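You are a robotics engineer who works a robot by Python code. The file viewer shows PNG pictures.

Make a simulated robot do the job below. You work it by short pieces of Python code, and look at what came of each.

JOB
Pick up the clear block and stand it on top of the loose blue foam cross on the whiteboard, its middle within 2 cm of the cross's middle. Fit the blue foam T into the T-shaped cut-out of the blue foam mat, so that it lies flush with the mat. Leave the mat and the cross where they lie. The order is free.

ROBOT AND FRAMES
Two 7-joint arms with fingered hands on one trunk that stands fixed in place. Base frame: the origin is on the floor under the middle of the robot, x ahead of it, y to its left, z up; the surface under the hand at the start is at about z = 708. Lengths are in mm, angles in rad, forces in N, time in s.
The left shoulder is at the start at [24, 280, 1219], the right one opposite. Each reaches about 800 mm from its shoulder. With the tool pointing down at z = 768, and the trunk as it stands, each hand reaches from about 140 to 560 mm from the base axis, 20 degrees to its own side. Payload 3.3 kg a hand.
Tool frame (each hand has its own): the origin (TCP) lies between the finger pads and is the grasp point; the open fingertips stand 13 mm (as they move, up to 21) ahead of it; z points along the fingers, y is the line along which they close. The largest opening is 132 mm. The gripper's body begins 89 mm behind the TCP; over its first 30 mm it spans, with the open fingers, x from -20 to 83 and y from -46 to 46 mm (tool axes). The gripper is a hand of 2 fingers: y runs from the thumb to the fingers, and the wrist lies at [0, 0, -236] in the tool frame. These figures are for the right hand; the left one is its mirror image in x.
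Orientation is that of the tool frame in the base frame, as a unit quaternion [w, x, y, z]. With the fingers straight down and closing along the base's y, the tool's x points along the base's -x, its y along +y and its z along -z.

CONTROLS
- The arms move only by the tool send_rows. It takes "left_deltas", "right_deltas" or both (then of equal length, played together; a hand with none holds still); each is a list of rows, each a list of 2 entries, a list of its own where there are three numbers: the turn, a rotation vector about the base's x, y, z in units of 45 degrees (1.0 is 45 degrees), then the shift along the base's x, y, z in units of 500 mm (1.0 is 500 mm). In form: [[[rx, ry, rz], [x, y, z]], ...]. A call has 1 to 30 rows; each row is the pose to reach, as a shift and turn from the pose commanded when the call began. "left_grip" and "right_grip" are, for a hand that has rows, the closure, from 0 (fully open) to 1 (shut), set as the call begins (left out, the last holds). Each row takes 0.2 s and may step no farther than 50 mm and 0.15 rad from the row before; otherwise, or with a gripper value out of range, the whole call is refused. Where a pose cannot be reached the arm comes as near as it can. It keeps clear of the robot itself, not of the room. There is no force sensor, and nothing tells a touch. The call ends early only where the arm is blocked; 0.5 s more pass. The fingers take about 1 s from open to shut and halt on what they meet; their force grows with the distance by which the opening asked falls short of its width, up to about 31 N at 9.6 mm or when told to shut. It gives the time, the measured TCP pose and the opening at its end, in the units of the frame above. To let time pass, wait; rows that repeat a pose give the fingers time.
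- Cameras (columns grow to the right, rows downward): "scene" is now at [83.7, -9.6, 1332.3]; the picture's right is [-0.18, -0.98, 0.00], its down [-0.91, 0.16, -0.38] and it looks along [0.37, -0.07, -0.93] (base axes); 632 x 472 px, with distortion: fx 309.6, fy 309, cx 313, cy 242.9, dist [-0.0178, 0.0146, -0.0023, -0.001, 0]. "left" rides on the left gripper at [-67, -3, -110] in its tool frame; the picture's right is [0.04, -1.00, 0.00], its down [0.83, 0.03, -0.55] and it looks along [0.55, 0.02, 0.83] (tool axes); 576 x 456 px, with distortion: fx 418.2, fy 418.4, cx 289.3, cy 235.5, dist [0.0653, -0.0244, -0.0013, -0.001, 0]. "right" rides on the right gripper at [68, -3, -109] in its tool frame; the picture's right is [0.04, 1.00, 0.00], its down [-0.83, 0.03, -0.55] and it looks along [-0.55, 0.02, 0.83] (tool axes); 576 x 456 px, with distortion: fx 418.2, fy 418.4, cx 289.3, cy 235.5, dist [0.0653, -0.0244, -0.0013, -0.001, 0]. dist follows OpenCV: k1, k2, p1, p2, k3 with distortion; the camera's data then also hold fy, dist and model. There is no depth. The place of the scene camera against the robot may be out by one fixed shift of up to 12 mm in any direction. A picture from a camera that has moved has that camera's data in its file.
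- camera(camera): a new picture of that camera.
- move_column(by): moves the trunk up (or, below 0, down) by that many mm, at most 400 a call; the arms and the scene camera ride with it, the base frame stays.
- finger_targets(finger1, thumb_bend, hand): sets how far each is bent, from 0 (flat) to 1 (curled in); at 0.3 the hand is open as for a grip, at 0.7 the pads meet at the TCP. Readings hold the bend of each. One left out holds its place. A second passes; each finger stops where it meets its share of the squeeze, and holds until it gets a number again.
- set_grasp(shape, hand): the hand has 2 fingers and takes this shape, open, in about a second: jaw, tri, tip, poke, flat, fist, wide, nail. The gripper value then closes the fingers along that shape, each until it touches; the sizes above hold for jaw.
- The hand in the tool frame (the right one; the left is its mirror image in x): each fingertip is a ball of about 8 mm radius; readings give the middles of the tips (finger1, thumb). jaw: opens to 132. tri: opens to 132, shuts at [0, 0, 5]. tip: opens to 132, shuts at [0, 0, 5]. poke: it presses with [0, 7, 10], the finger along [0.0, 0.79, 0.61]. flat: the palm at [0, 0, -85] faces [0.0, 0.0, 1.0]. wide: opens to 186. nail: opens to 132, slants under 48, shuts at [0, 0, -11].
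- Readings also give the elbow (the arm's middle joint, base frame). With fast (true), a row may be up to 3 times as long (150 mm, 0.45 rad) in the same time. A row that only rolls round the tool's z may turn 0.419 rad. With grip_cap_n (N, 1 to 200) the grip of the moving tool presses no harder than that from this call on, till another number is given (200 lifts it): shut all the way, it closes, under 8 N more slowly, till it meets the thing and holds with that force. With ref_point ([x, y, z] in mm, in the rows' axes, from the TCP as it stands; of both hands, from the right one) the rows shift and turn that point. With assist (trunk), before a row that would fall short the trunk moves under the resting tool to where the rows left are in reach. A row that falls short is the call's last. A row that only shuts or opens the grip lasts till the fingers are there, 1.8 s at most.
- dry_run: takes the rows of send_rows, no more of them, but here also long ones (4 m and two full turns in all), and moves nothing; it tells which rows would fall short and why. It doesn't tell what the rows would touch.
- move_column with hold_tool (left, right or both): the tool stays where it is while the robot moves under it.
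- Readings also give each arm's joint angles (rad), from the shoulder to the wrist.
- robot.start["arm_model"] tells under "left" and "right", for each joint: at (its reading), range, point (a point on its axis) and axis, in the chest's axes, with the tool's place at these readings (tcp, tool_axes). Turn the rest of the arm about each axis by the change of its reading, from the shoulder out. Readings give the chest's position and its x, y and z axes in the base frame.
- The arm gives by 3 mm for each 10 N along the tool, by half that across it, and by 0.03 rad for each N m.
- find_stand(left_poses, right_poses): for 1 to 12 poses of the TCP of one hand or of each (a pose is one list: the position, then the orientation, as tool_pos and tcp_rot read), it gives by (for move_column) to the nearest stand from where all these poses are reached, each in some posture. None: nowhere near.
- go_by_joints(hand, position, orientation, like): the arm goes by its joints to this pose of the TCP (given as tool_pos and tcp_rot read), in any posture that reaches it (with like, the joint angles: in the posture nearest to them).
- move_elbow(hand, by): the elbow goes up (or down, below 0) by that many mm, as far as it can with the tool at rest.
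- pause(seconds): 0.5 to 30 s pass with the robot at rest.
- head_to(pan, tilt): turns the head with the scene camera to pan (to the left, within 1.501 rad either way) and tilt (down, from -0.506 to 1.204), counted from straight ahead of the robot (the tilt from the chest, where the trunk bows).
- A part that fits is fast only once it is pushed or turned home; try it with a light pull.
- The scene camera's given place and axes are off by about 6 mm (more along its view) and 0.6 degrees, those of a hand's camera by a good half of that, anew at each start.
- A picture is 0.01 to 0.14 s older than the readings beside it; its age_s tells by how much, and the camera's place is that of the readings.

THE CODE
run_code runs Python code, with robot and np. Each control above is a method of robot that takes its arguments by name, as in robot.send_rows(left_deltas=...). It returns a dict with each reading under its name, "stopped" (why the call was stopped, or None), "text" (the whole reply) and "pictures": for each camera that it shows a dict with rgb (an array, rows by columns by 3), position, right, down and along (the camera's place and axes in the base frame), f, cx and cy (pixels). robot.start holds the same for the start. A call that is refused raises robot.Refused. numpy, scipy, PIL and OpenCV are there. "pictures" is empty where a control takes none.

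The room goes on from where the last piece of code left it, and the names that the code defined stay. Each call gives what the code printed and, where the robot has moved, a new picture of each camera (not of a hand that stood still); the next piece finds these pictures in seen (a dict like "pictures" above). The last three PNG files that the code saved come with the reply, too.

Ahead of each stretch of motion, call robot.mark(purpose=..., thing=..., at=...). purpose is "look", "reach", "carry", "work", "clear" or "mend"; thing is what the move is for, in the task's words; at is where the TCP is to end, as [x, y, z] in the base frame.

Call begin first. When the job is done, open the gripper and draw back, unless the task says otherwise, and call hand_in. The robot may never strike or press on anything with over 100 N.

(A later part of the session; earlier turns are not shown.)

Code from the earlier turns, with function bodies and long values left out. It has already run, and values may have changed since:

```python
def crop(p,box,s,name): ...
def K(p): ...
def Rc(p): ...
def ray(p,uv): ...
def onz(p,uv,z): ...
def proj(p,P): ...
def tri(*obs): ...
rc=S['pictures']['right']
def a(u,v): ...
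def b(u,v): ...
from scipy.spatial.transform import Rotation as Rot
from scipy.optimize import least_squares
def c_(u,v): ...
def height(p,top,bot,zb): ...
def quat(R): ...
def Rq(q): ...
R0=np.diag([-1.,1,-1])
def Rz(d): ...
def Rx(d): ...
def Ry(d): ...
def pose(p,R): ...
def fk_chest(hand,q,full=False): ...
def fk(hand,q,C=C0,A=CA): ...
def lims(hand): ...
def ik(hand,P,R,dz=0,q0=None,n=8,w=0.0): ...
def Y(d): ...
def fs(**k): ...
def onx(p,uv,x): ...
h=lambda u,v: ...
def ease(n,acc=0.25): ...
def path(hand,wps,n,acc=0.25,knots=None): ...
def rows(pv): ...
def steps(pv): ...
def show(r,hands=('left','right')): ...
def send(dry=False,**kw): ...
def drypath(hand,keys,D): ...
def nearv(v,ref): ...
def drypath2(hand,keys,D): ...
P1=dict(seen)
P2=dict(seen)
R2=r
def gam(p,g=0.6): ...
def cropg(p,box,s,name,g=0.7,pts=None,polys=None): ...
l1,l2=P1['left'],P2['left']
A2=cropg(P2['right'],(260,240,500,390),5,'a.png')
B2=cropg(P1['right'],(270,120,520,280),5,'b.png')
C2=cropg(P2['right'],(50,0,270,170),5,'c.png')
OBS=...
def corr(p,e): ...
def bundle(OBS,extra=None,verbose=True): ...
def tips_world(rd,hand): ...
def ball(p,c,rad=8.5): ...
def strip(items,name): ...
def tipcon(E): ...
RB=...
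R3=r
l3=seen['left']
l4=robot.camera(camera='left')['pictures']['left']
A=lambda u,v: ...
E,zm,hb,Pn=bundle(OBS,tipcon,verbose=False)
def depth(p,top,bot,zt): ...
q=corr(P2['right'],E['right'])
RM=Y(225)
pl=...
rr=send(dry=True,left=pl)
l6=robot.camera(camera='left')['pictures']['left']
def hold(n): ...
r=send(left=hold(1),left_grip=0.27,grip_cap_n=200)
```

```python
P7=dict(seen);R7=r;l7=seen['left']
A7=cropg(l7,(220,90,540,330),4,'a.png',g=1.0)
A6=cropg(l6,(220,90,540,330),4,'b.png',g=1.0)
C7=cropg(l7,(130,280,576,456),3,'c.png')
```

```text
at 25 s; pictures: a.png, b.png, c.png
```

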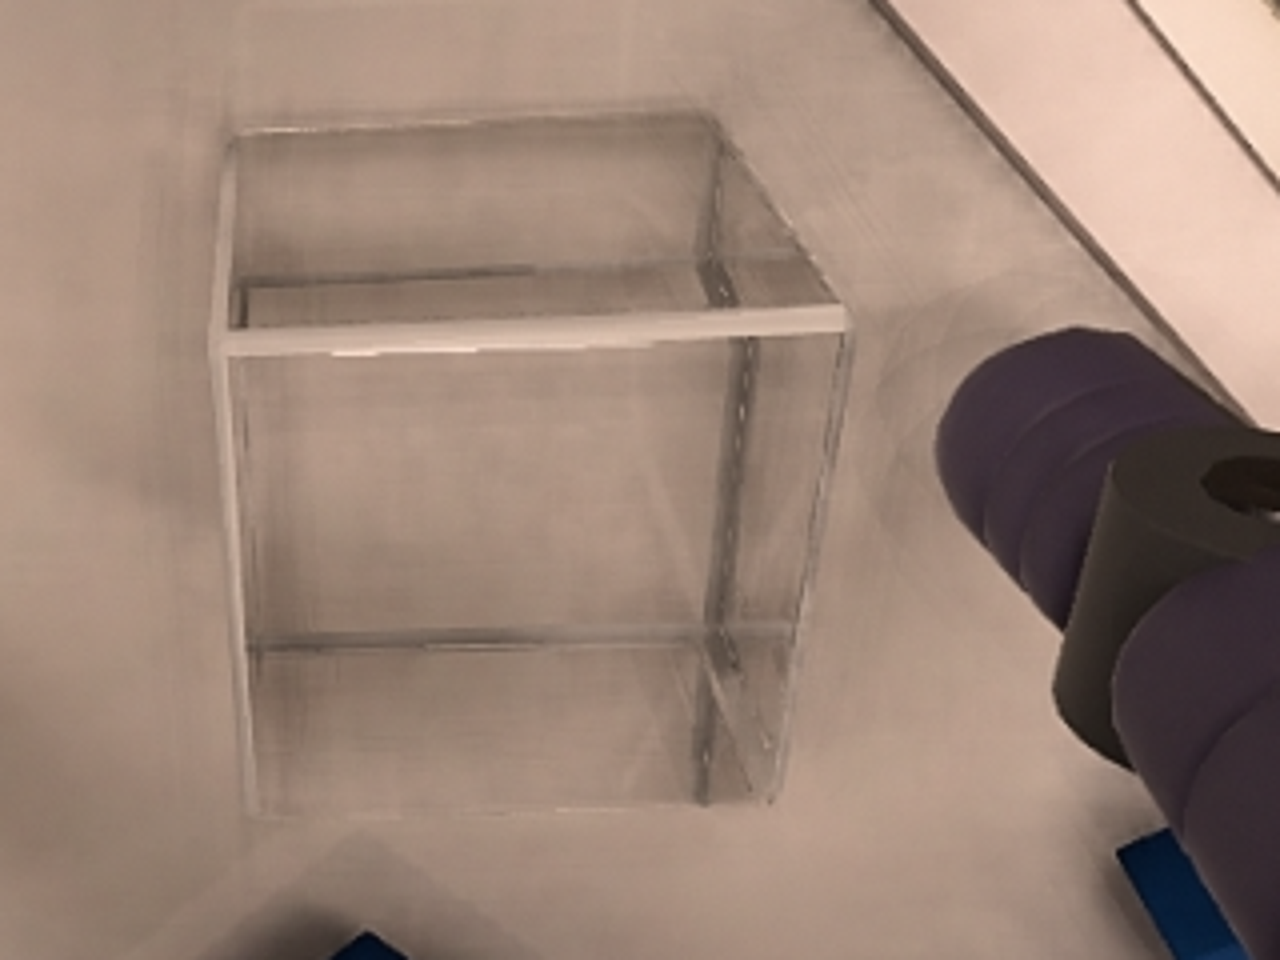

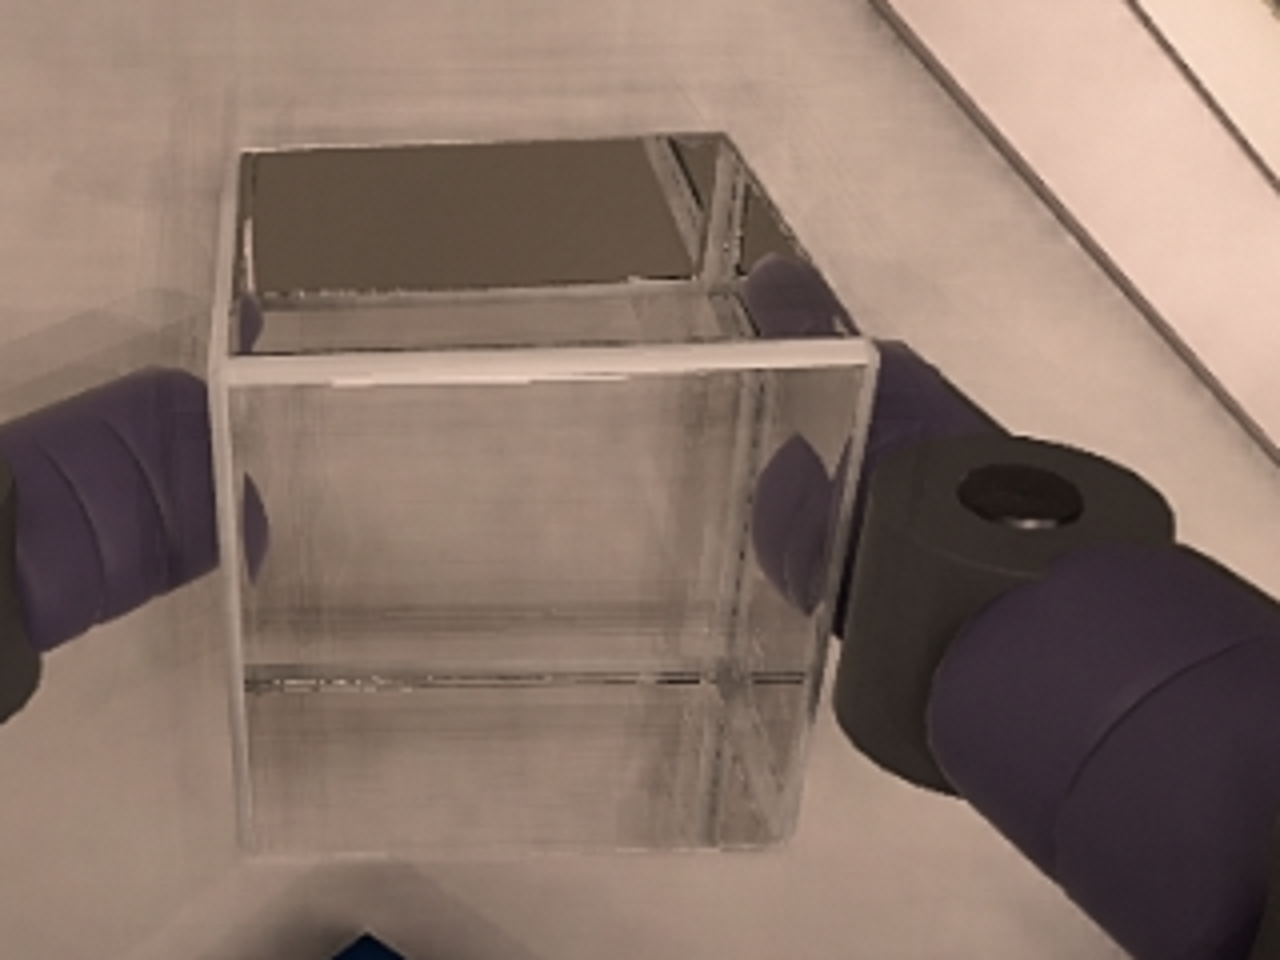

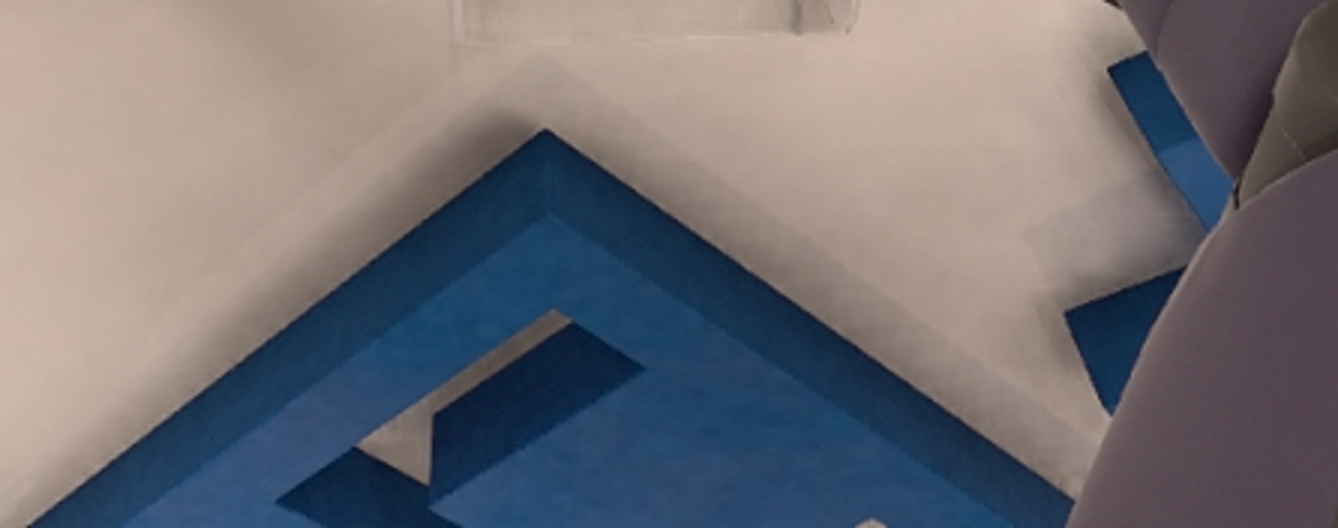

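```python
def fitcube(p,pts,x0,s=38.6):
    cs={'tl':(1,-1,1),'tr':(-1,-1,1),'fl':(1,1,1),'fr':(-1,1,1),'bl':(1,-1,-1),'br':(-1,-1,-1)}
    def f(x):
        return np.concatenate([proj(p,x[:3]+Rz(x[3])@(np.array(cs[k])*s/2))[0]-uv for k,uv in pts.items()])
    o=least_squares(f,x0);return o.x,np.abs(o.fun).max()
q6=corr(l6,E['left']);q7=corr(l7,E['left'])
print(fitcube(q6,dict(tl=A6(219,372),tr=A6(871,350),fl=A6(246,852),fr=A6(790,843),bl=A6(238,155),br=A6(722,136)),[423,45,737,-45]))
bk,e=fitcube(q7,dict(tl=A7(220,341),tr=A7(847,318),fl=A7(255,812),fr=A7(775,801),bl=A7(235,136),br=A7(706,117)),[423,45,737,-45]);print(bk,e)
A4=lambda u,v:(220+(u+.5)/4-.5,90+(v+.5)/4-.5)
print('on mat',fitcube(corr(l4,E['left']),dict(tl=A4(221,375),tr=A4(874,353),fl=A4(248,854),fr=A4(792,841),bl=A4(236,155),br=A4(720,137)),[528,242,752,-2]))
OBS+=[('left',l7,'mat_nr',C7(551,213)),('left',l7,'t_stem_far',C7(1156,153))]
# free heights
for k in sorted({o[2] for o in OBS}):
    oo=[(corr(o[1],E[o[0]]),o[3]) for o in OBS if o[2]==k]
    if len(oo)>1: print(k,*tri(*oo))
print('mat_nr bottom',tri((q7,C7(546,127)),(corr(P2['right'],E['right']),A2(692,78)),(corr(P1['right'],E['right']),B2(554,116)),(corr(rc,E['right']),b(180,441))))
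```

```text
(array([425.04,  44.9 , 736.18, -45.1 ]), np.float64(1.3037348113192593))
[425.18  45.03 731.78 -44.63] 1.732507468565359
on mat (array([529.27, 242.96, 751.59,  -2.07]), np.float64(1.8676178303036863))
b_bot_nl [527.2 262.7 732.8] [np.float64(0.3), np.float64(0.3)]
b_bot_nr [526.2 224.1 733. ] [np.float64(0.4), np.float64(0.4)]
b_top_fl [566.2 261.4 771.4] [np.float64(0.5), np.float64(0.2), np.float64(1.0), np.float64(0.7)]
b_top_fr [564.3 221.4 773.5] [np.float64(0.5), np.float64(0.5), np.float64(1.2), np.float64(1.0), np.float64(0.1)]
b_top_nl [528.  261.6 772.7] [np.float64(0.6), np.float64(0.9), np.float64(0.5), np.float64(1.2), np.float64(0.2)]
b_top_nr [526.5 223.1 772.7] [np.float64(0.6), np.float64(0.8), np.float64(1.3), np.float64(1.1), np.float64(0.3)]
c_barL_far [515.3 251.3 732.5] [np.float64(0.3), np.float64(0.7), np.float64(0.9), np.float64(0.8), np.float64(0.4)]
c_barL_near [496.  250.6 734.1] [np.float64(0.3), np.float64(1.0), np.float64(1.1), np.float64(0.2)]
c_barR_far [514.9 175.8 733. ] [np.float64(0.5), np.float64(0.2), np.float64(1.2), np.float64(0.7), np.float64(1.1)]
c_barR_near [496.3 175.8 731.2] [np.float64(0.2), np.float64(0.2), np.float64(0.3), np.float64(0.6)]
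c_inL [515.7 224.8 732.4] [np.float64(0.2), np.float64(0.3), np.float64(0.1)]
c_inR [516.  202.7 732.5] [np.float64(0.3), np.float64(0.1), np.float64(0.2)]
c_stemR [560.9 202.9 733.9] [np.float64(0.6), np.float64(0.3), np.float64(1.6), np.float64(0.1), np.float64(0.8), np.float64(0.9)]
mat_fl [658.6 264.8 734. ] [np.float64(1.2), np.float64(0.9), np.float64(0.3), np.float64(0.1)]
mat_fr [659.5  89.3 730.2] [np.float64(1.2), np.float64(0.9), np.float64(1.3), np.float64(0.4)]
mat_nl [481.8 265.8 733.2] [np.float64(0.3), np.float64(0.5), np.float64(0.7)]
mat_nr [480.3  86.6 732.1] [np.float64(0.3), np.float64(1.3), np.float64(1.4)]
t_bar_far_l [456.  195.9 730.9] [np.float64(1.2), np.float64(0.7), np.float64(0.5), np.float64(0.3)]
t_bar_near_l [384.3 208.4 731.1] [np.float64(0.5), np.float64(0.5)]
t_in_near [406.5 186.5 730. ] [np.float64(0.6), np.float64(0.6)]
t_stem_far [420.  139.7 726.5] [np.float64(0.4), np.float64(0.5), np.float64(0.2)]
x_far [ 488.3 -187.2  732.4] [np.float64(0.6), np.float64(0.6)]
x_left [ 477.9 -171.4  732.1] [np.float64(1.1), np.float64(1.1)]
x_near [ 467.3 -186.9  732. ] [np.float64(1.1), np.float64(1.1)]
x_right [ 477.5 -203.1  732.9] [np.float64(1.0), np.float64(1.0)]
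mat_nr bottom (array([482. ,  88.5, 714.6]), [np.float64(2.1), np.float64(1.6), np.float64(1.1), np.float64(0.9)])
at 25 s; pictures: none, as the robot has not moved
```

```python
def bundle2(OBS,extra=None,verbose=True,th=15.5):
    names=sorted({o[2] for o in OBS});pics=[]
    for o in OBS:
        if not any(o[1] is p for p in pics): pics.append(o[1])
    pi=[[i for i,p in enumerate(pics) if p is o[1]][0] for o in OBS]
    cn=[[o[0] for o in OBS if o[1] is p][0] for p in pics]
    X0=[]
    for n in names:
        o=[o for o in OBS if o[2]==n][0];X0.append(onz(corr(o[1],E[o[0]]),o[3],772 if 'b_top' in n else 751 if 'k_top' in n else 712 if 'k_bot' in n or 'w_' in n else 730)[:2])
    N=len(names);M=len(pics)
    def un(x):
        Ee={'left':x[:6],'right':x[6:12]};zb,sl,hb,gap=x[12:16];XY=x[16:16+2*N].reshape(N,2);e2=x[16+2*N:].reshape(M,6)
        Pn={}
        for i,n in enumerate(names):
            zmat=zb+th+gap+sl*(XY[i,1]-88)/100
            z=zmat+hb if n.startswith('b_top') else zmat if n[0] in'bcm' else zb+hb if n.startswith('k_top') else zb+.6 if n.startswith('k_bot') else zb if n[0]=='w' else zb+th
            Pn[n]=np.r_[XY[i],z]
        return Ee,zb,sl,hb,gap,Pn,e2
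    def f(x):
        Ee,zb,sl,hb,gap,Pn,e2=un(x);res=[]
        for i,p in enumerate(pics):
            q=corr(p,Ee[cn[i]]+e2[i]);oo=[o for o,j in zip(OBS,pi) if j==i]
            res.append(((proj(q,[Pn[o[2]] for o in oo])-np.array([o[3] for o in oo]))/0.5).ravel())
        res+= [Ee[k]/[2.5,2.5,3.5,.25,.25,.25] for k in Ee]+[(e2/[.3,.3,.3,.08,.08,.08]).ravel(),[gap/1.0,(gap+sl*1.54-4.3)/0.5]]
        if extra: res.append(extra(Ee))
        return np.concatenate(res)
    s=least_squares(f,np.r_[E['left'],E['right'],712,2.7,39.5,0,np.ravel(X0),np.zeros(6*M)],loss='soft_l1')
    Ee,zb,sl,hb,gap,Pn,e2=un(s.x);cov=np.linalg.inv(s.jac.T@s.jac)
    if verbose:
        print('rms',np.sqrt(np.mean(s.fun**2)),'zb',zb,'+-',np.sqrt(cov[12,12]),'slope/100',sl,'gap',gap,'hb',hb);print(Ee)
        for n in names: print(n,Pn[n])
    return Ee,zb,sl,gap,Pn
E,zb,sl,gap,Pn=bundle2(OBS,tipcon)
q7=corr(l7,E['left'])
bk,e=fitcube(q7,dict(tl=A7(220,341),tr=A7(847,318),fl=A7(255,812),fr=A7(775,801),bl=A7(235,136),br=A7(706,117)),[423,45,737,-45]);print(bk,e)
```

```text
rms 0.7119142346726058 zb 714.8858694462299 +- 1.054918150402827 slope/100 1.5995978758367981 gap 1.3638444267938143 hb 39.20478045536873
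{'left': array([ 1.49,  0.81,  5.92,  0.09,  0.02, -0.08]), 'right': array([-2.49,  3.9 , -1.14, -0.58, -0.29, -0.28])}
b_bot_nl [527.25 263.07 734.55]
b_bot_nr [526.53 224.66 733.94]
b_top_fl [566.28 260.79 773.72]
b_top_fr [564.81 222.76 773.11]
b_top_nl [527.62 262.33 773.74]
b_top_nr [526.21 224.29 773.13]
c_barL_far [515.4  251.75 734.37]
c_barL_near [495.73 251.71 734.37]
c_barR_far [515.51 176.58 733.17]
c_barR_near [496.18 176.11 733.16]
c_inL [515.75 225.25 733.95]
c_inR [515.94 203.35 733.59]
c_stemR [561.79 203.58 733.6 ]
mat_fl [659.33 266.1  734.6 ]
mat_fr [659.83  89.61 731.78]
mat_nl [481.53 266.35 734.6 ]
mat_nr [480.89  87.67 731.74]
t_bar_far_l [456.33 196.73 730.39]
t_bar_far_r [453.76 179.62 730.39]
t_bar_near_l [385.08 209.43 730.39]
t_in_near [407.08 186.88 730.39]
t_stem_far [419.76 137.81 730.39]
x_far [ 489.36 -187.63  730.39]
x_left [ 478.99 -171.8   730.39]
x_near [ 468.23 -187.48  730.39]
x_right [ 479.01 -203.66  730.39]
[425.37  45.29 733.23 -44.64] 1.6294242319171985
at 25 s; pictures: none, as the robot has not moved
```

```python
Cn=np.array(R7['chest position']);An=np.array(R7['chest axes']).T
p_,r_,pts=fk('left',R7['left_joint angles'],Cn,An);off=np.array(R7['left_tool_pos'])-p_;print(off,pts[3],R7['left_elbow'])
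def ik5(P,R,q5,q0):
    def f(q):
        p,r,_=fk('left',q,Cn,An);return np.r_[p+off-P,200*Rot.from_matrix(r@R.T).as_rotvec(),100*(q[4]-q5)]
    s=least_squares(f,q0);return s.x,fk('left',s.x,Cn,An)[2]
def edge_d(P):
    o=np.array([365,274,695.]);d=np.array([0,.29,1]);d/=np.linalg.norm(d);return np.linalg.norm(np.cross(P-o,d))
for z in(800,730):
  for q5 in(-1.466,-1.3,-1.15,-1.0):
    q,pts=ik5(np.array([415,171,z]),Y(170),q5,np.array([1.9,.3,-1.8,1.6,-1.3,.3,1.1]))
    print(z,q5,q,'elbow',pts[3],'edge dist',edge_d(pts[3]).round(),min(edge_d(pts[3]+t*(pts[4]-pts[3])) for t in np.linspace(0,1,11)).round())
print(edge_d(np.array(R2['left_elbow'])),edge_d(np.array(R3['left_elbow'])))
```

```text
[ 2.13  0.44 -2.24] [ 314.08  193.27 1104.14] [313.2, 197.8, 1105.0]
800 -1.466 [ 1.92  0.34 -1.74  1.66 -1.47  0.24  1.13] elbow [ 313.99  347.94 1120.6 ] edge dist 70.0 70.0
800 -1.3 [ 2.03  0.32 -1.92  1.69 -1.3   0.33  1.18] elbow [ 307.32  342.93 1146.66] edge dist 83.0 83.0
800 -1.15 [ 2.13  0.29 -2.07  1.72 -1.15  0.39  1.23] elbow [ 300.55  335.21 1168.04] edge dist 97.0 97.0
800 -1.0 [ 2.21  0.24 -2.21  1.75 -1.    0.44  1.29] elbow [ 293.32  324.96 1187.06] edge dist 114.0 114.0
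730 -1.466 [ 1.7   0.34 -1.69  1.6  -1.47  0.03  1.08] elbow [ 322.46  348.37 1059.  ] edge dist 52.0 52.0
730 -1.3 [ 1.82  0.32 -1.88  1.64 -1.3   0.13  1.14] elbow [ 321.33  343.81 1087.47] edge dist 61.0 61.0
730 -1.15 [ 1.91  0.29 -2.04  1.67 -1.15  0.21  1.19] elbow [ 319.01  335.86 1111.22] edge dist 73.0 73.0
730 -1.0 [ 2.    0.24 -2.19  1.7  -1.    0.27  1.25] elbow [ 315.66  324.91 1132.6 ] edge dist 88.0 88.0
117.23483049043807 110.19709474421497
at 25 s; pictures: none, as the robot has not moved
```

```python
def plane(p,uv1,uv2):
    o,d1=ray(p,uv1);_,d2=ray(p,uv2);n=np.cross(d1,d2);n/=np.linalg.norm(n);return n,n@o
q1=corr(l1,E['left'])
D1=cropg(l1,(416,0,576,160),6,'a.png',g=1)
D2=cropg(P2['right'],(436,100,576,330),4,'b.png',g=1)
D3=cropg(P7['scene'],(0,150,330,400),4,'c.png',g=1)
s7=P7['scene']
print(proj(s7,[Pn['mat_nr'],Pn['mat_nl'],Pn['mat_fl']]))
```

```text
[[313.89 306.92]
 [223.65 290.68]
 [254.75 233.29]]
at 25 s; pictures: a.png, b.png, c.png
```

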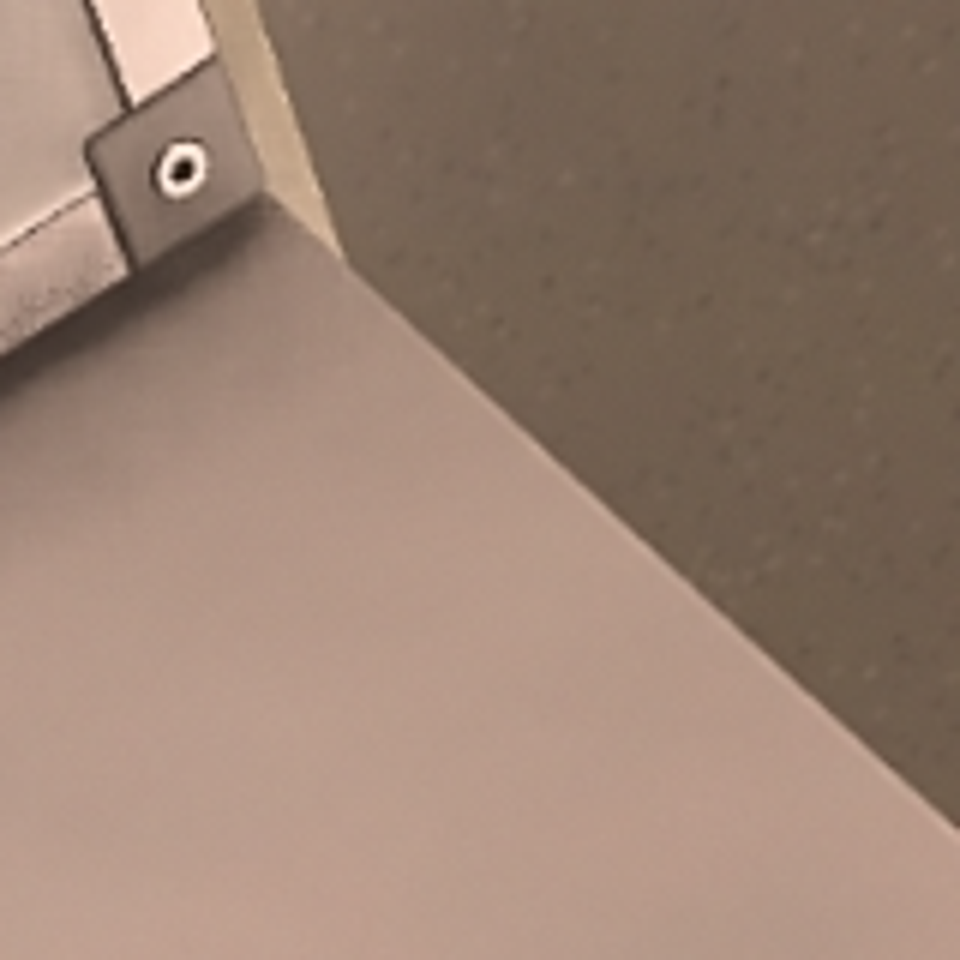

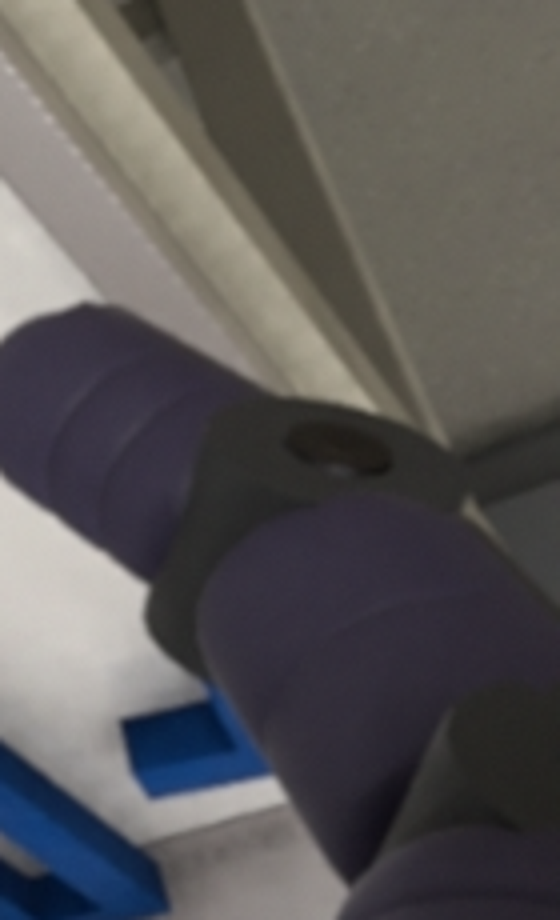

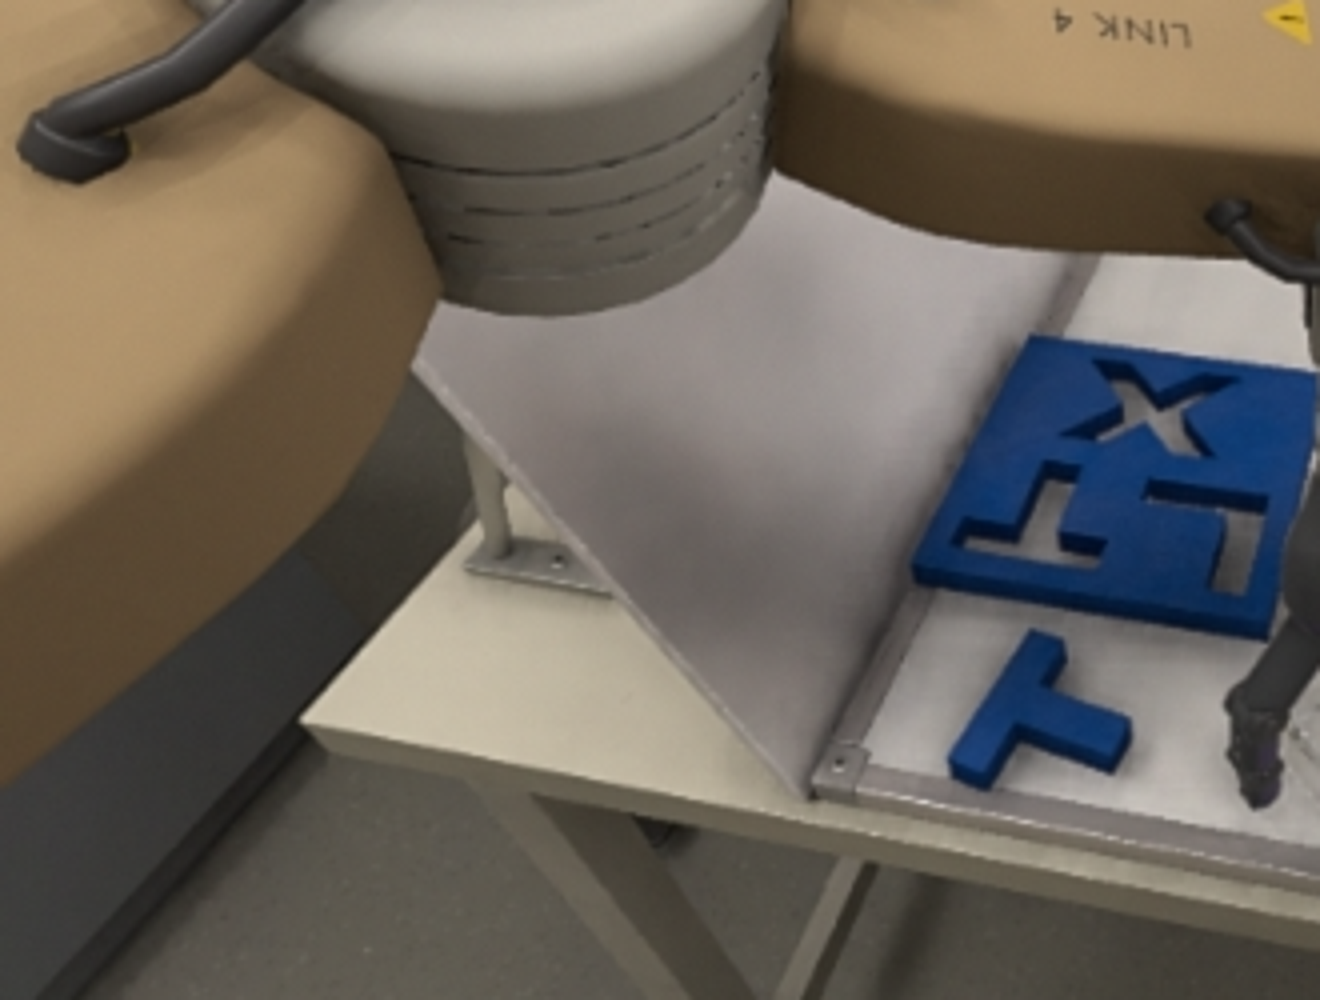

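```python
n1,d1_=plane(q1,D1(275,198),D1(958,828))
# shift the scene camera so that the mat's corners fall where they are seen
def f(e): return np.r_[(proj(corr(s7,e),[Pn['mat_nl'],Pn['mat_fl'],Pn['c_barR_far'],Pn['t_bar_near_l'],(Pn['x_far']+Pn['x_near'])/2])-np.array([D3(913,566),D3(1031,335),D3(1107,538),D3(949,759),(469.5,329)])).ravel(),e/[6,6,8,.5,.5,.5]]
es=least_squares(f,np.zeros(6)).x;print(es)
n2,d2_=plane(corr(s7,es),D3(805,795),D3(415,362))
for z in(710,900,1100): print(z,np.linalg.solve(np.array([n1,n2,[0,0,1]]),[d1_,d2_,z]))
RT=Y(170)
bkc=np.array([425.3,45.2,733])
RG=Rz(45.4)@Ry(-20)@R0
appr=RG[:,2]
gR=bkc+[0,0,1]-5*appr
print(gR)
pl=path('left',[((438,36,785),Y(222)),((428,100,800),Y(195)),((415,150,785),RT)],16,knots=[0,.27,.65,1])
pr=path('right',[((385,-120,845),RG)],16)
rr=send(dry=True,left=pl,right=pr)
```

```text
[ -2.76   0.26 -10.26  -0.08  -0.08   0.67]
710 [367.67 275.32 710.  ]
900 [366.72 326.14 900.  ]
1100 [ 365.72  379.64 1100.  ]
[424.1   43.98 738.7 ]
[(np.float64(18.0), np.float64(0.127)), (np.float64(4.5), np.float64(0.001))]
every row is in reach
left fingertips at the last pose, as now bent (base frame): [[404.0, 94.0, 780.0], [424.0, 207.0, 780.0]]
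right fingertips at the last pose, as now bent (base frame): [[348.0, -83.0, 842.0], [420.0, -155.0, 842.0]]
at 25 s; pictures: scene
```

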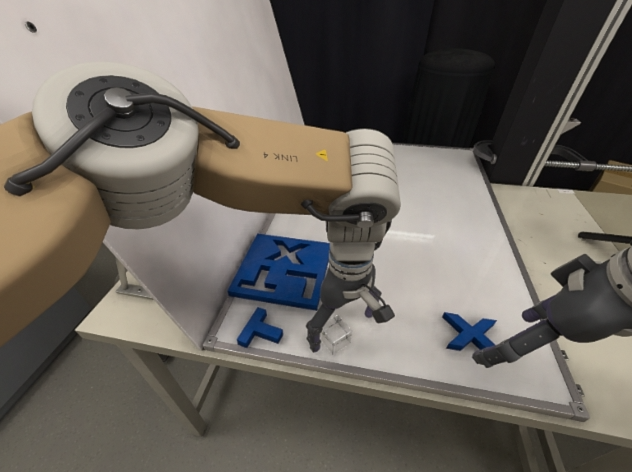

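```python
def edge_d(P):
    o=np.array([366,275,710.]);d=np.array([0,.267,1]);d/=np.linalg.norm(d);return np.linalg.norm(np.cross(np.array(P)-o,d))
pl=path('left',[((438,35,783),Y(223)),((430,90,800),Y(198)),((418,140,790),RT)],16,knots=[0,.27,.65,1])
print(steps(pl))
robot.mark(purpose='reach',thing='blue foam T',at=[418,140,790])
r=send(left=pl);print(edge_d(r['left_elbow']))
```

```text
(np.float64(15.7), np.float64(0.121))
t 28.5 stopped None
left [417.2, 140.0, 789.2] err [-0.8  0.  -0.8] rot err deg [0.   0.   0.13] w 97.3 
   elbow [302.6, 303.6, 1170.0] q [2.136, 0.162, -2.128, 1.674, -1.052, 0.421, 1.316] tips [[-0.4, 56.5, 4.7], [0.2, -57.7, 5.5]]
110.93340637064144
at 28 s; pictures: scene, left
```

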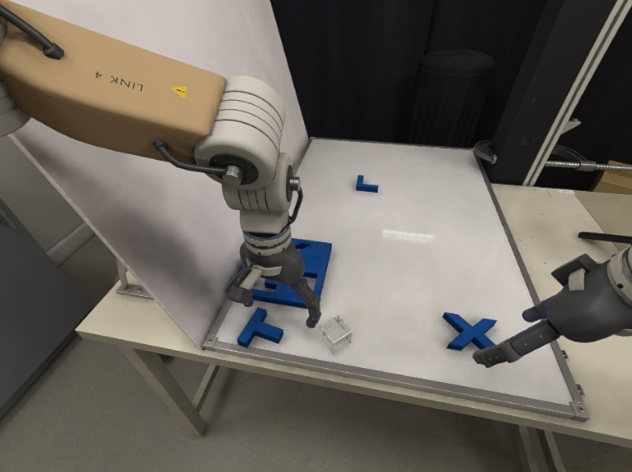

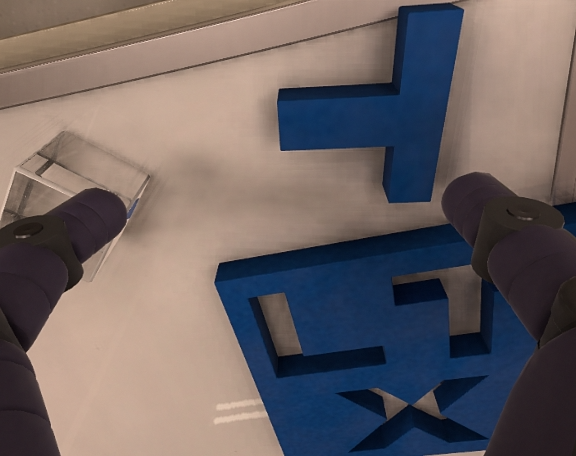

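```python
P8=dict(seen);R8=r;l8=seen['left']
A8=cropg(l8,(260,0,480,220),6,'a.png',g=0.6)
B8=cropg(l8,(200,200,540,456),4,'b.png',g=0.6)
C8=cropg(P8['scene'],(225,295,305,365),14,'c.png',g=0.7)
```

```text
at 28 s; pictures: a.png, b.png, c.png
```

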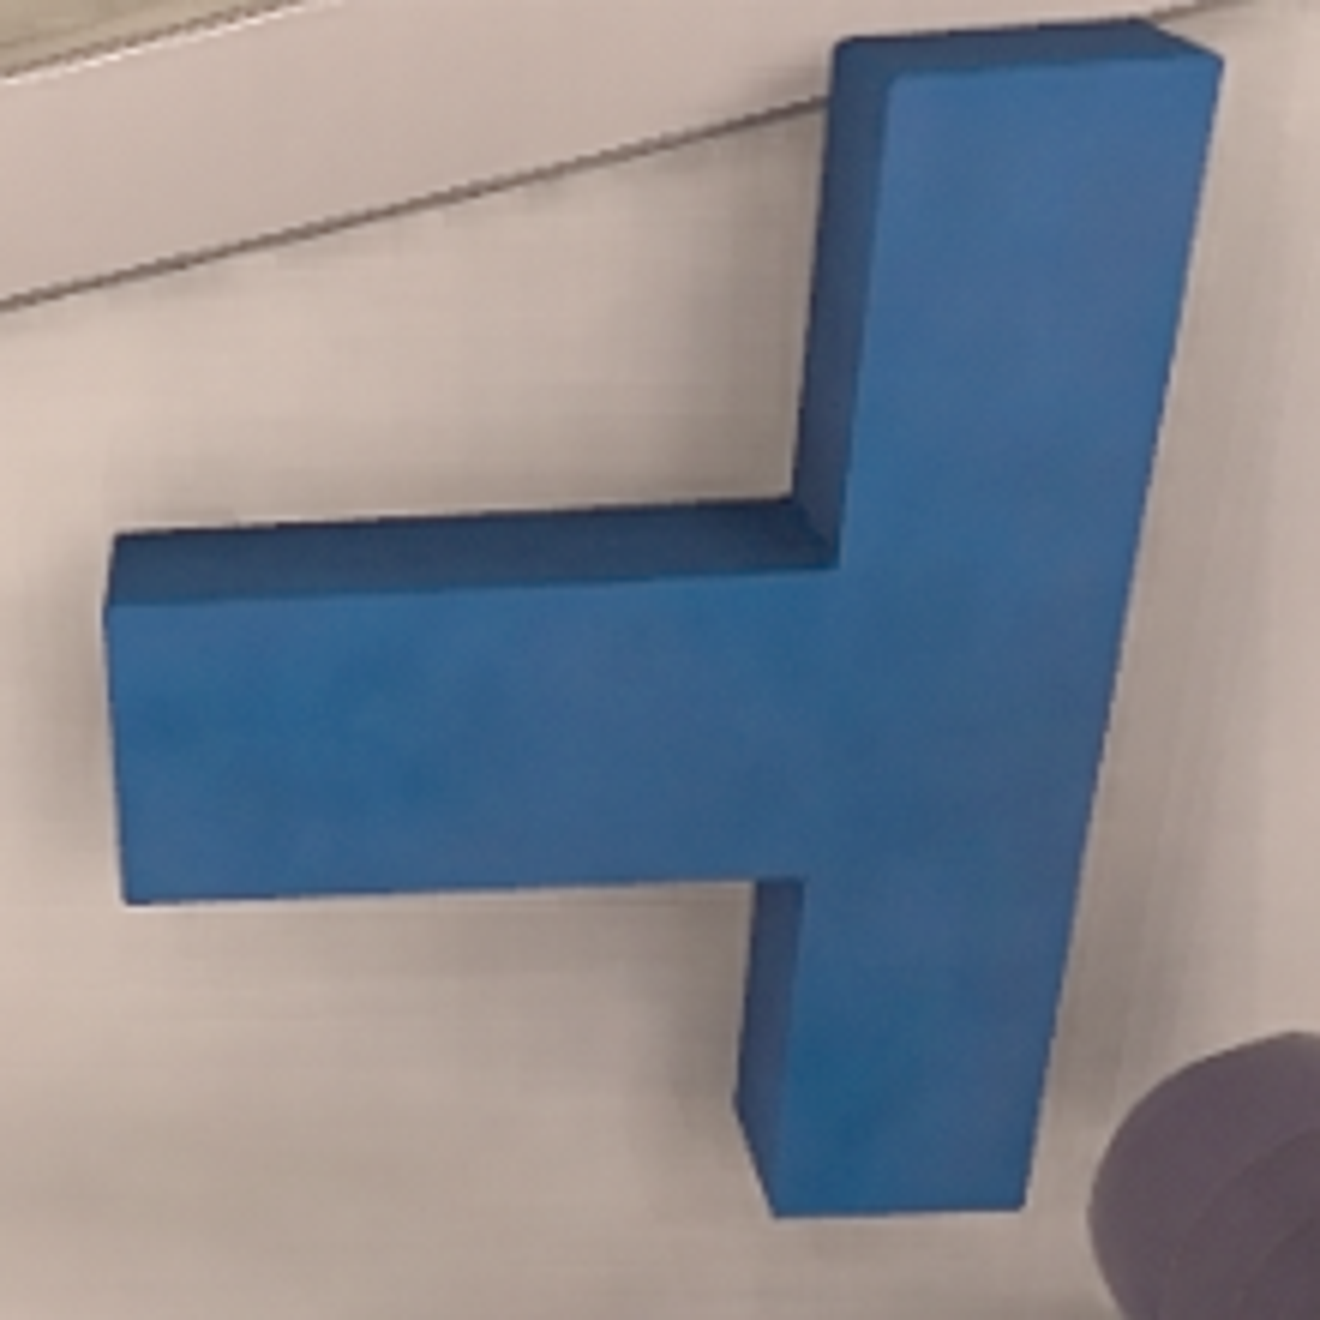

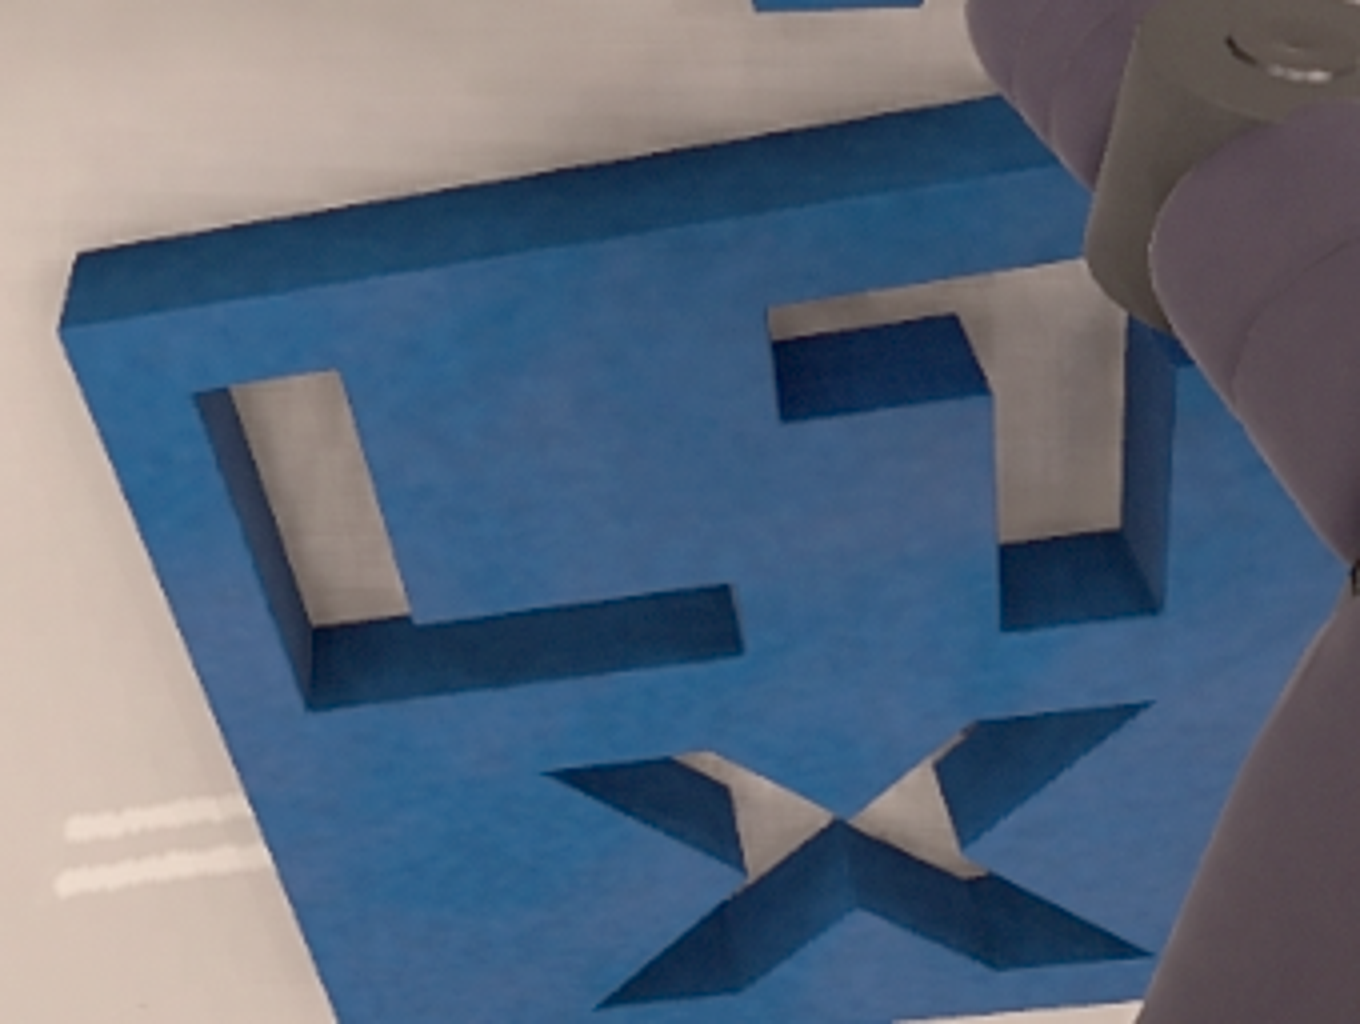

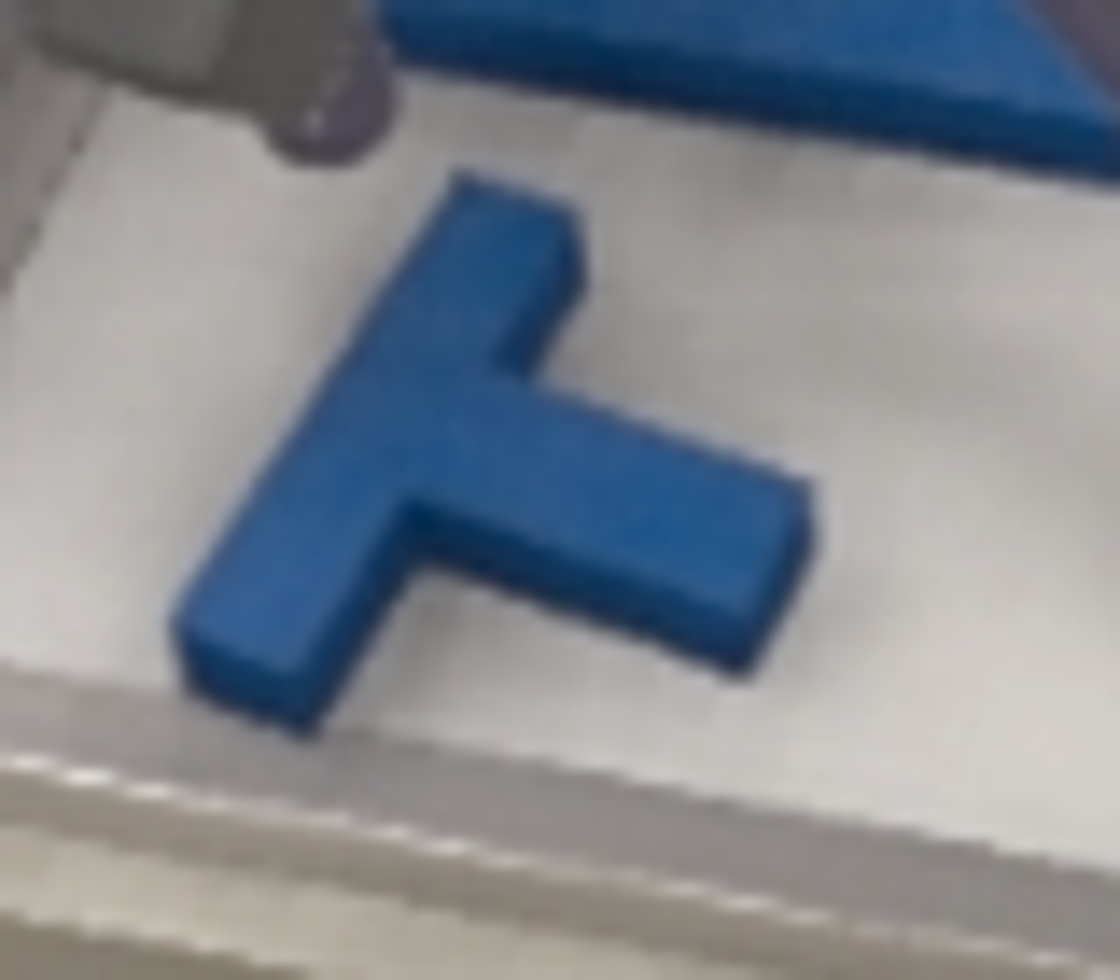

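```python
from scipy.ndimage import map_coordinates, gaussian_filter1d
from matplotlib.path import Path as MP
```

```text
Traceback (most recent call last):
  File "code36", line 3, in <module>
    from matplotlib.path import Path as MP
ModuleNotFoundError: No module named 'matplotlib'
at 28 s; pictures: none, as the robot has not moved
```

```python
from scipy.ndimage import map_coordinates, gaussian_filter1d
def tpoly(d):
    a1,a2,w,L,s=d[:5]
    return np.array([[0,-a1],[w,-a1],[w,-s/2],[L,-s/2],[L,s/2],[w,s/2],[w,a2],[0,a2]])
def inT(d,xy,m=0):
    a1,a2,w,L,s=d[:5];x,y=xy[...,0],xy[...,1]
    return ((x>m)&(x<w-m)&(y>-a1+m)&(y<a2-m))|((x>m)&(x<L-m)&(abs(y)<s/2-m))
def poseR(x): return Rz(x[3])@Rx(x[4])@Ry(x[5])
def segs(kind,d):
    th=d[5];polys=[tpoly(d)]
    if kind=='M': polys.append(np.array([[d[6],d[7]],[d[8],d[7]],[d[8],d[9]],[d[6],d[9]]]))
    out=[]
    for P in polys:
        for z in(0,-th):
            for i in range(len(P)): out.append([np.r_[P[i],z],np.r_[P[(i+1)%len(P)],z]])
    return np.array(out)
def solid(kind,d,X,m=0.05):
    zz=(X[...,2]<-m)&(X[...,2]>-d[5]+m)
    if kind=='T': return zz&inT(d,X,m)
    return zz&~inT(d,X,-m)&(X[...,0]>d[6]+m)&(X[...,0]<d[8]-m)&(X[...,1]>d[7]+m)&(X[...,1]<d[9]-m)
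def hidden(kind,x,d,Pw,cam):
    R=poseR(x);A_=(Pw-x[:3])@R;c=(cam-x[:3])@R;v=c-A_;v/=np.linalg.norm(v,axis=1)[:,None]
    t=np.r_[np.arange(.3,3,.3),np.arange(3,60,.7)]
    return solid(kind,d,A_[:,None]+t[None,:,None]*v[:,None]).any(1)
def measure(p,kind,x,d,rad=3.,others=(),step=2.0,mask=None,only=None):
    Sg=segs(kind,d);R=poseR(x);img=p['rgb'].astype(float);H,W=img.shape[:2];out=[]
    allp=[]
    for i,(a_,b_) in enumerate(Sg):
        ln=np.linalg.norm(b_-a_);t=np.arange(2,ln-1.9,step if ln<100 else 3*step)/ln
        Pw=(a_+t[:,None]*(b_-a_))@R.T+x[:3]
        ok=~hidden(kind,x,d,Pw,p['position'])&(((Pw-p['position'])@p['along'])>20)
        for o in others: ok&=~hidden(*o,Pw,p['position'])
        c_=(Pw-p['position'])@Rc(p);ok&=(abs(c_[:,0]/c_[:,2])<.8)&(abs(c_[:,1]/c_[:,2])<.7)
        if not ok.any(): continue
        t=t[ok];Pw=Pw[ok];uv=proj(p,Pw);uv2=proj(p,Pw+R@(b_-a_)/ln*.5);tg=uv2-uv;tg/=np.linalg.norm(tg,axis=1)[:,None]
        allp+=[(i,t[k],uv[k],tg[k]) for k in range(len(t))]
    if not allp: return out
    UV=np.array([a[2] for a in allp]);ID=np.array([a[0] for a in allp])
    ss=np.arange(-rad-2,rad+2.01,.25)
    for i,t,uv,tg in allp:
        if only is not None and i not in only: continue
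        if not(rad+3<uv[0]<W-rad-4 and rad+3<uv[1]<H-rad-4): continue
        if mask is not None and mask(uv): continue
        dd=np.linalg.norm(UV[ID!=i]-uv,axis=1)
        if len(dd) and dd.min()<4.0: continue
        n=np.array([-tg[1],tg[0]])
        Q=uv+ss[:,None,None]*n+np.arange(-1.5,1.6,1)[None,:,None]*tg
        pr=np.stack([map_coordinates(img[...,c],[Q[...,1],Q[...,0]],order=1).mean(1) for c in range(3)],1)
        g=np.linalg.norm(gaussian_filter1d(pr,2.5,axis=0,order=1),axis=1)*4
        k=8+np.argmax(g[8:-8])
        if g[k]<3.5 or k in(8,len(ss)-9): continue
        c1,c2=pr[max(k-8,0)],pr[min(k+8,len(ss)-1)]
        blue=lambda c:c[2]>1.8*c[0]+3
        white=lambda c:c[0]>45 and c[0]>c[2]*.97
        if not((blue(c1) and(blue(c2) or white(c2))) or(blue(c2) and white(c1))): continue
        o=.5*(g[k-1]-g[k+1])/(g[k-1]-2*g[k]+g[k+1])
        out.append((i,t,uv+(ss[k]+.25*o)*n,n))
    return out
def resid(p,kind,x,d,ms):
    if not ms: return np.zeros(0)
    Sg=segs(kind,d);i=np.array([m[0] for m in ms]);t=np.array([m[1] for m in ms])[:,None]
    Pw=(Sg[i,0]*(1-t)+Sg[i,1]*t)@poseR(x).T+x[:3]
    return ((proj(p,Pw)-np.array([m[2] for m in ms]))*np.array([m[3] for m in ms])).sum(1)
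def outline(p,kind,x,d,top=True):
    Sg=segs(kind,d)[:8] if top else segs(kind,d)[8:16]
    return proj(p,np.vstack([s[0]+np.linspace(0,1,6)[:,None]*(s[1]-s[0]) for s in Sg])@poseR(x).T+x[:3])
q8=corr(l8,E['left'])
# first guess of the T from its corners; local y runs to the left of the stem's direction
tc=[A8(1224,57),A8(889,78),A8(840,568),A8(104,605),A8(124,906),A8(804,878),A8(775,1218),A8(1024,1209)]
def f(z): return np.r_[(proj(q8,np.c_[tpoly(z[6:]),np.zeros(8)]@poseR(z).T+z[:3])-tc).ravel(),(z[2]-730)]
s=least_squares(f,[420,203,730,-100,0,0,36,36,18,64,20]);print(s.x,np.abs(s.fun).max())
xT=s.x[:6];dT=np.r_[s.x[6:],15.5]
xM=np.array([495.9,214.2,733.7,0.2,0.9,0]);dM=np.array([38,37.6,19.6,66,22,15.5,-14.7,-126,163.7,52])
mT=measure(q8,'T',xT,dT);mM=measure(q8,'M',xM,dM,rad=4)
print(len(mT),len(mM))
cropg(l8,(200,0,540,456),3,'a.png',pts=[m[2] for m in mT+mM],polys=[outline(q8,'T',xT,dT),outline(q8,'M',xM,dM)])
```

```text
[420.76 203.19 730.   -99.11  -1.51   1.69  37.88  37.67  18.59  66.    20.97] 0.44222115883928836
168 190
at 28 s; pictures: a.png
```

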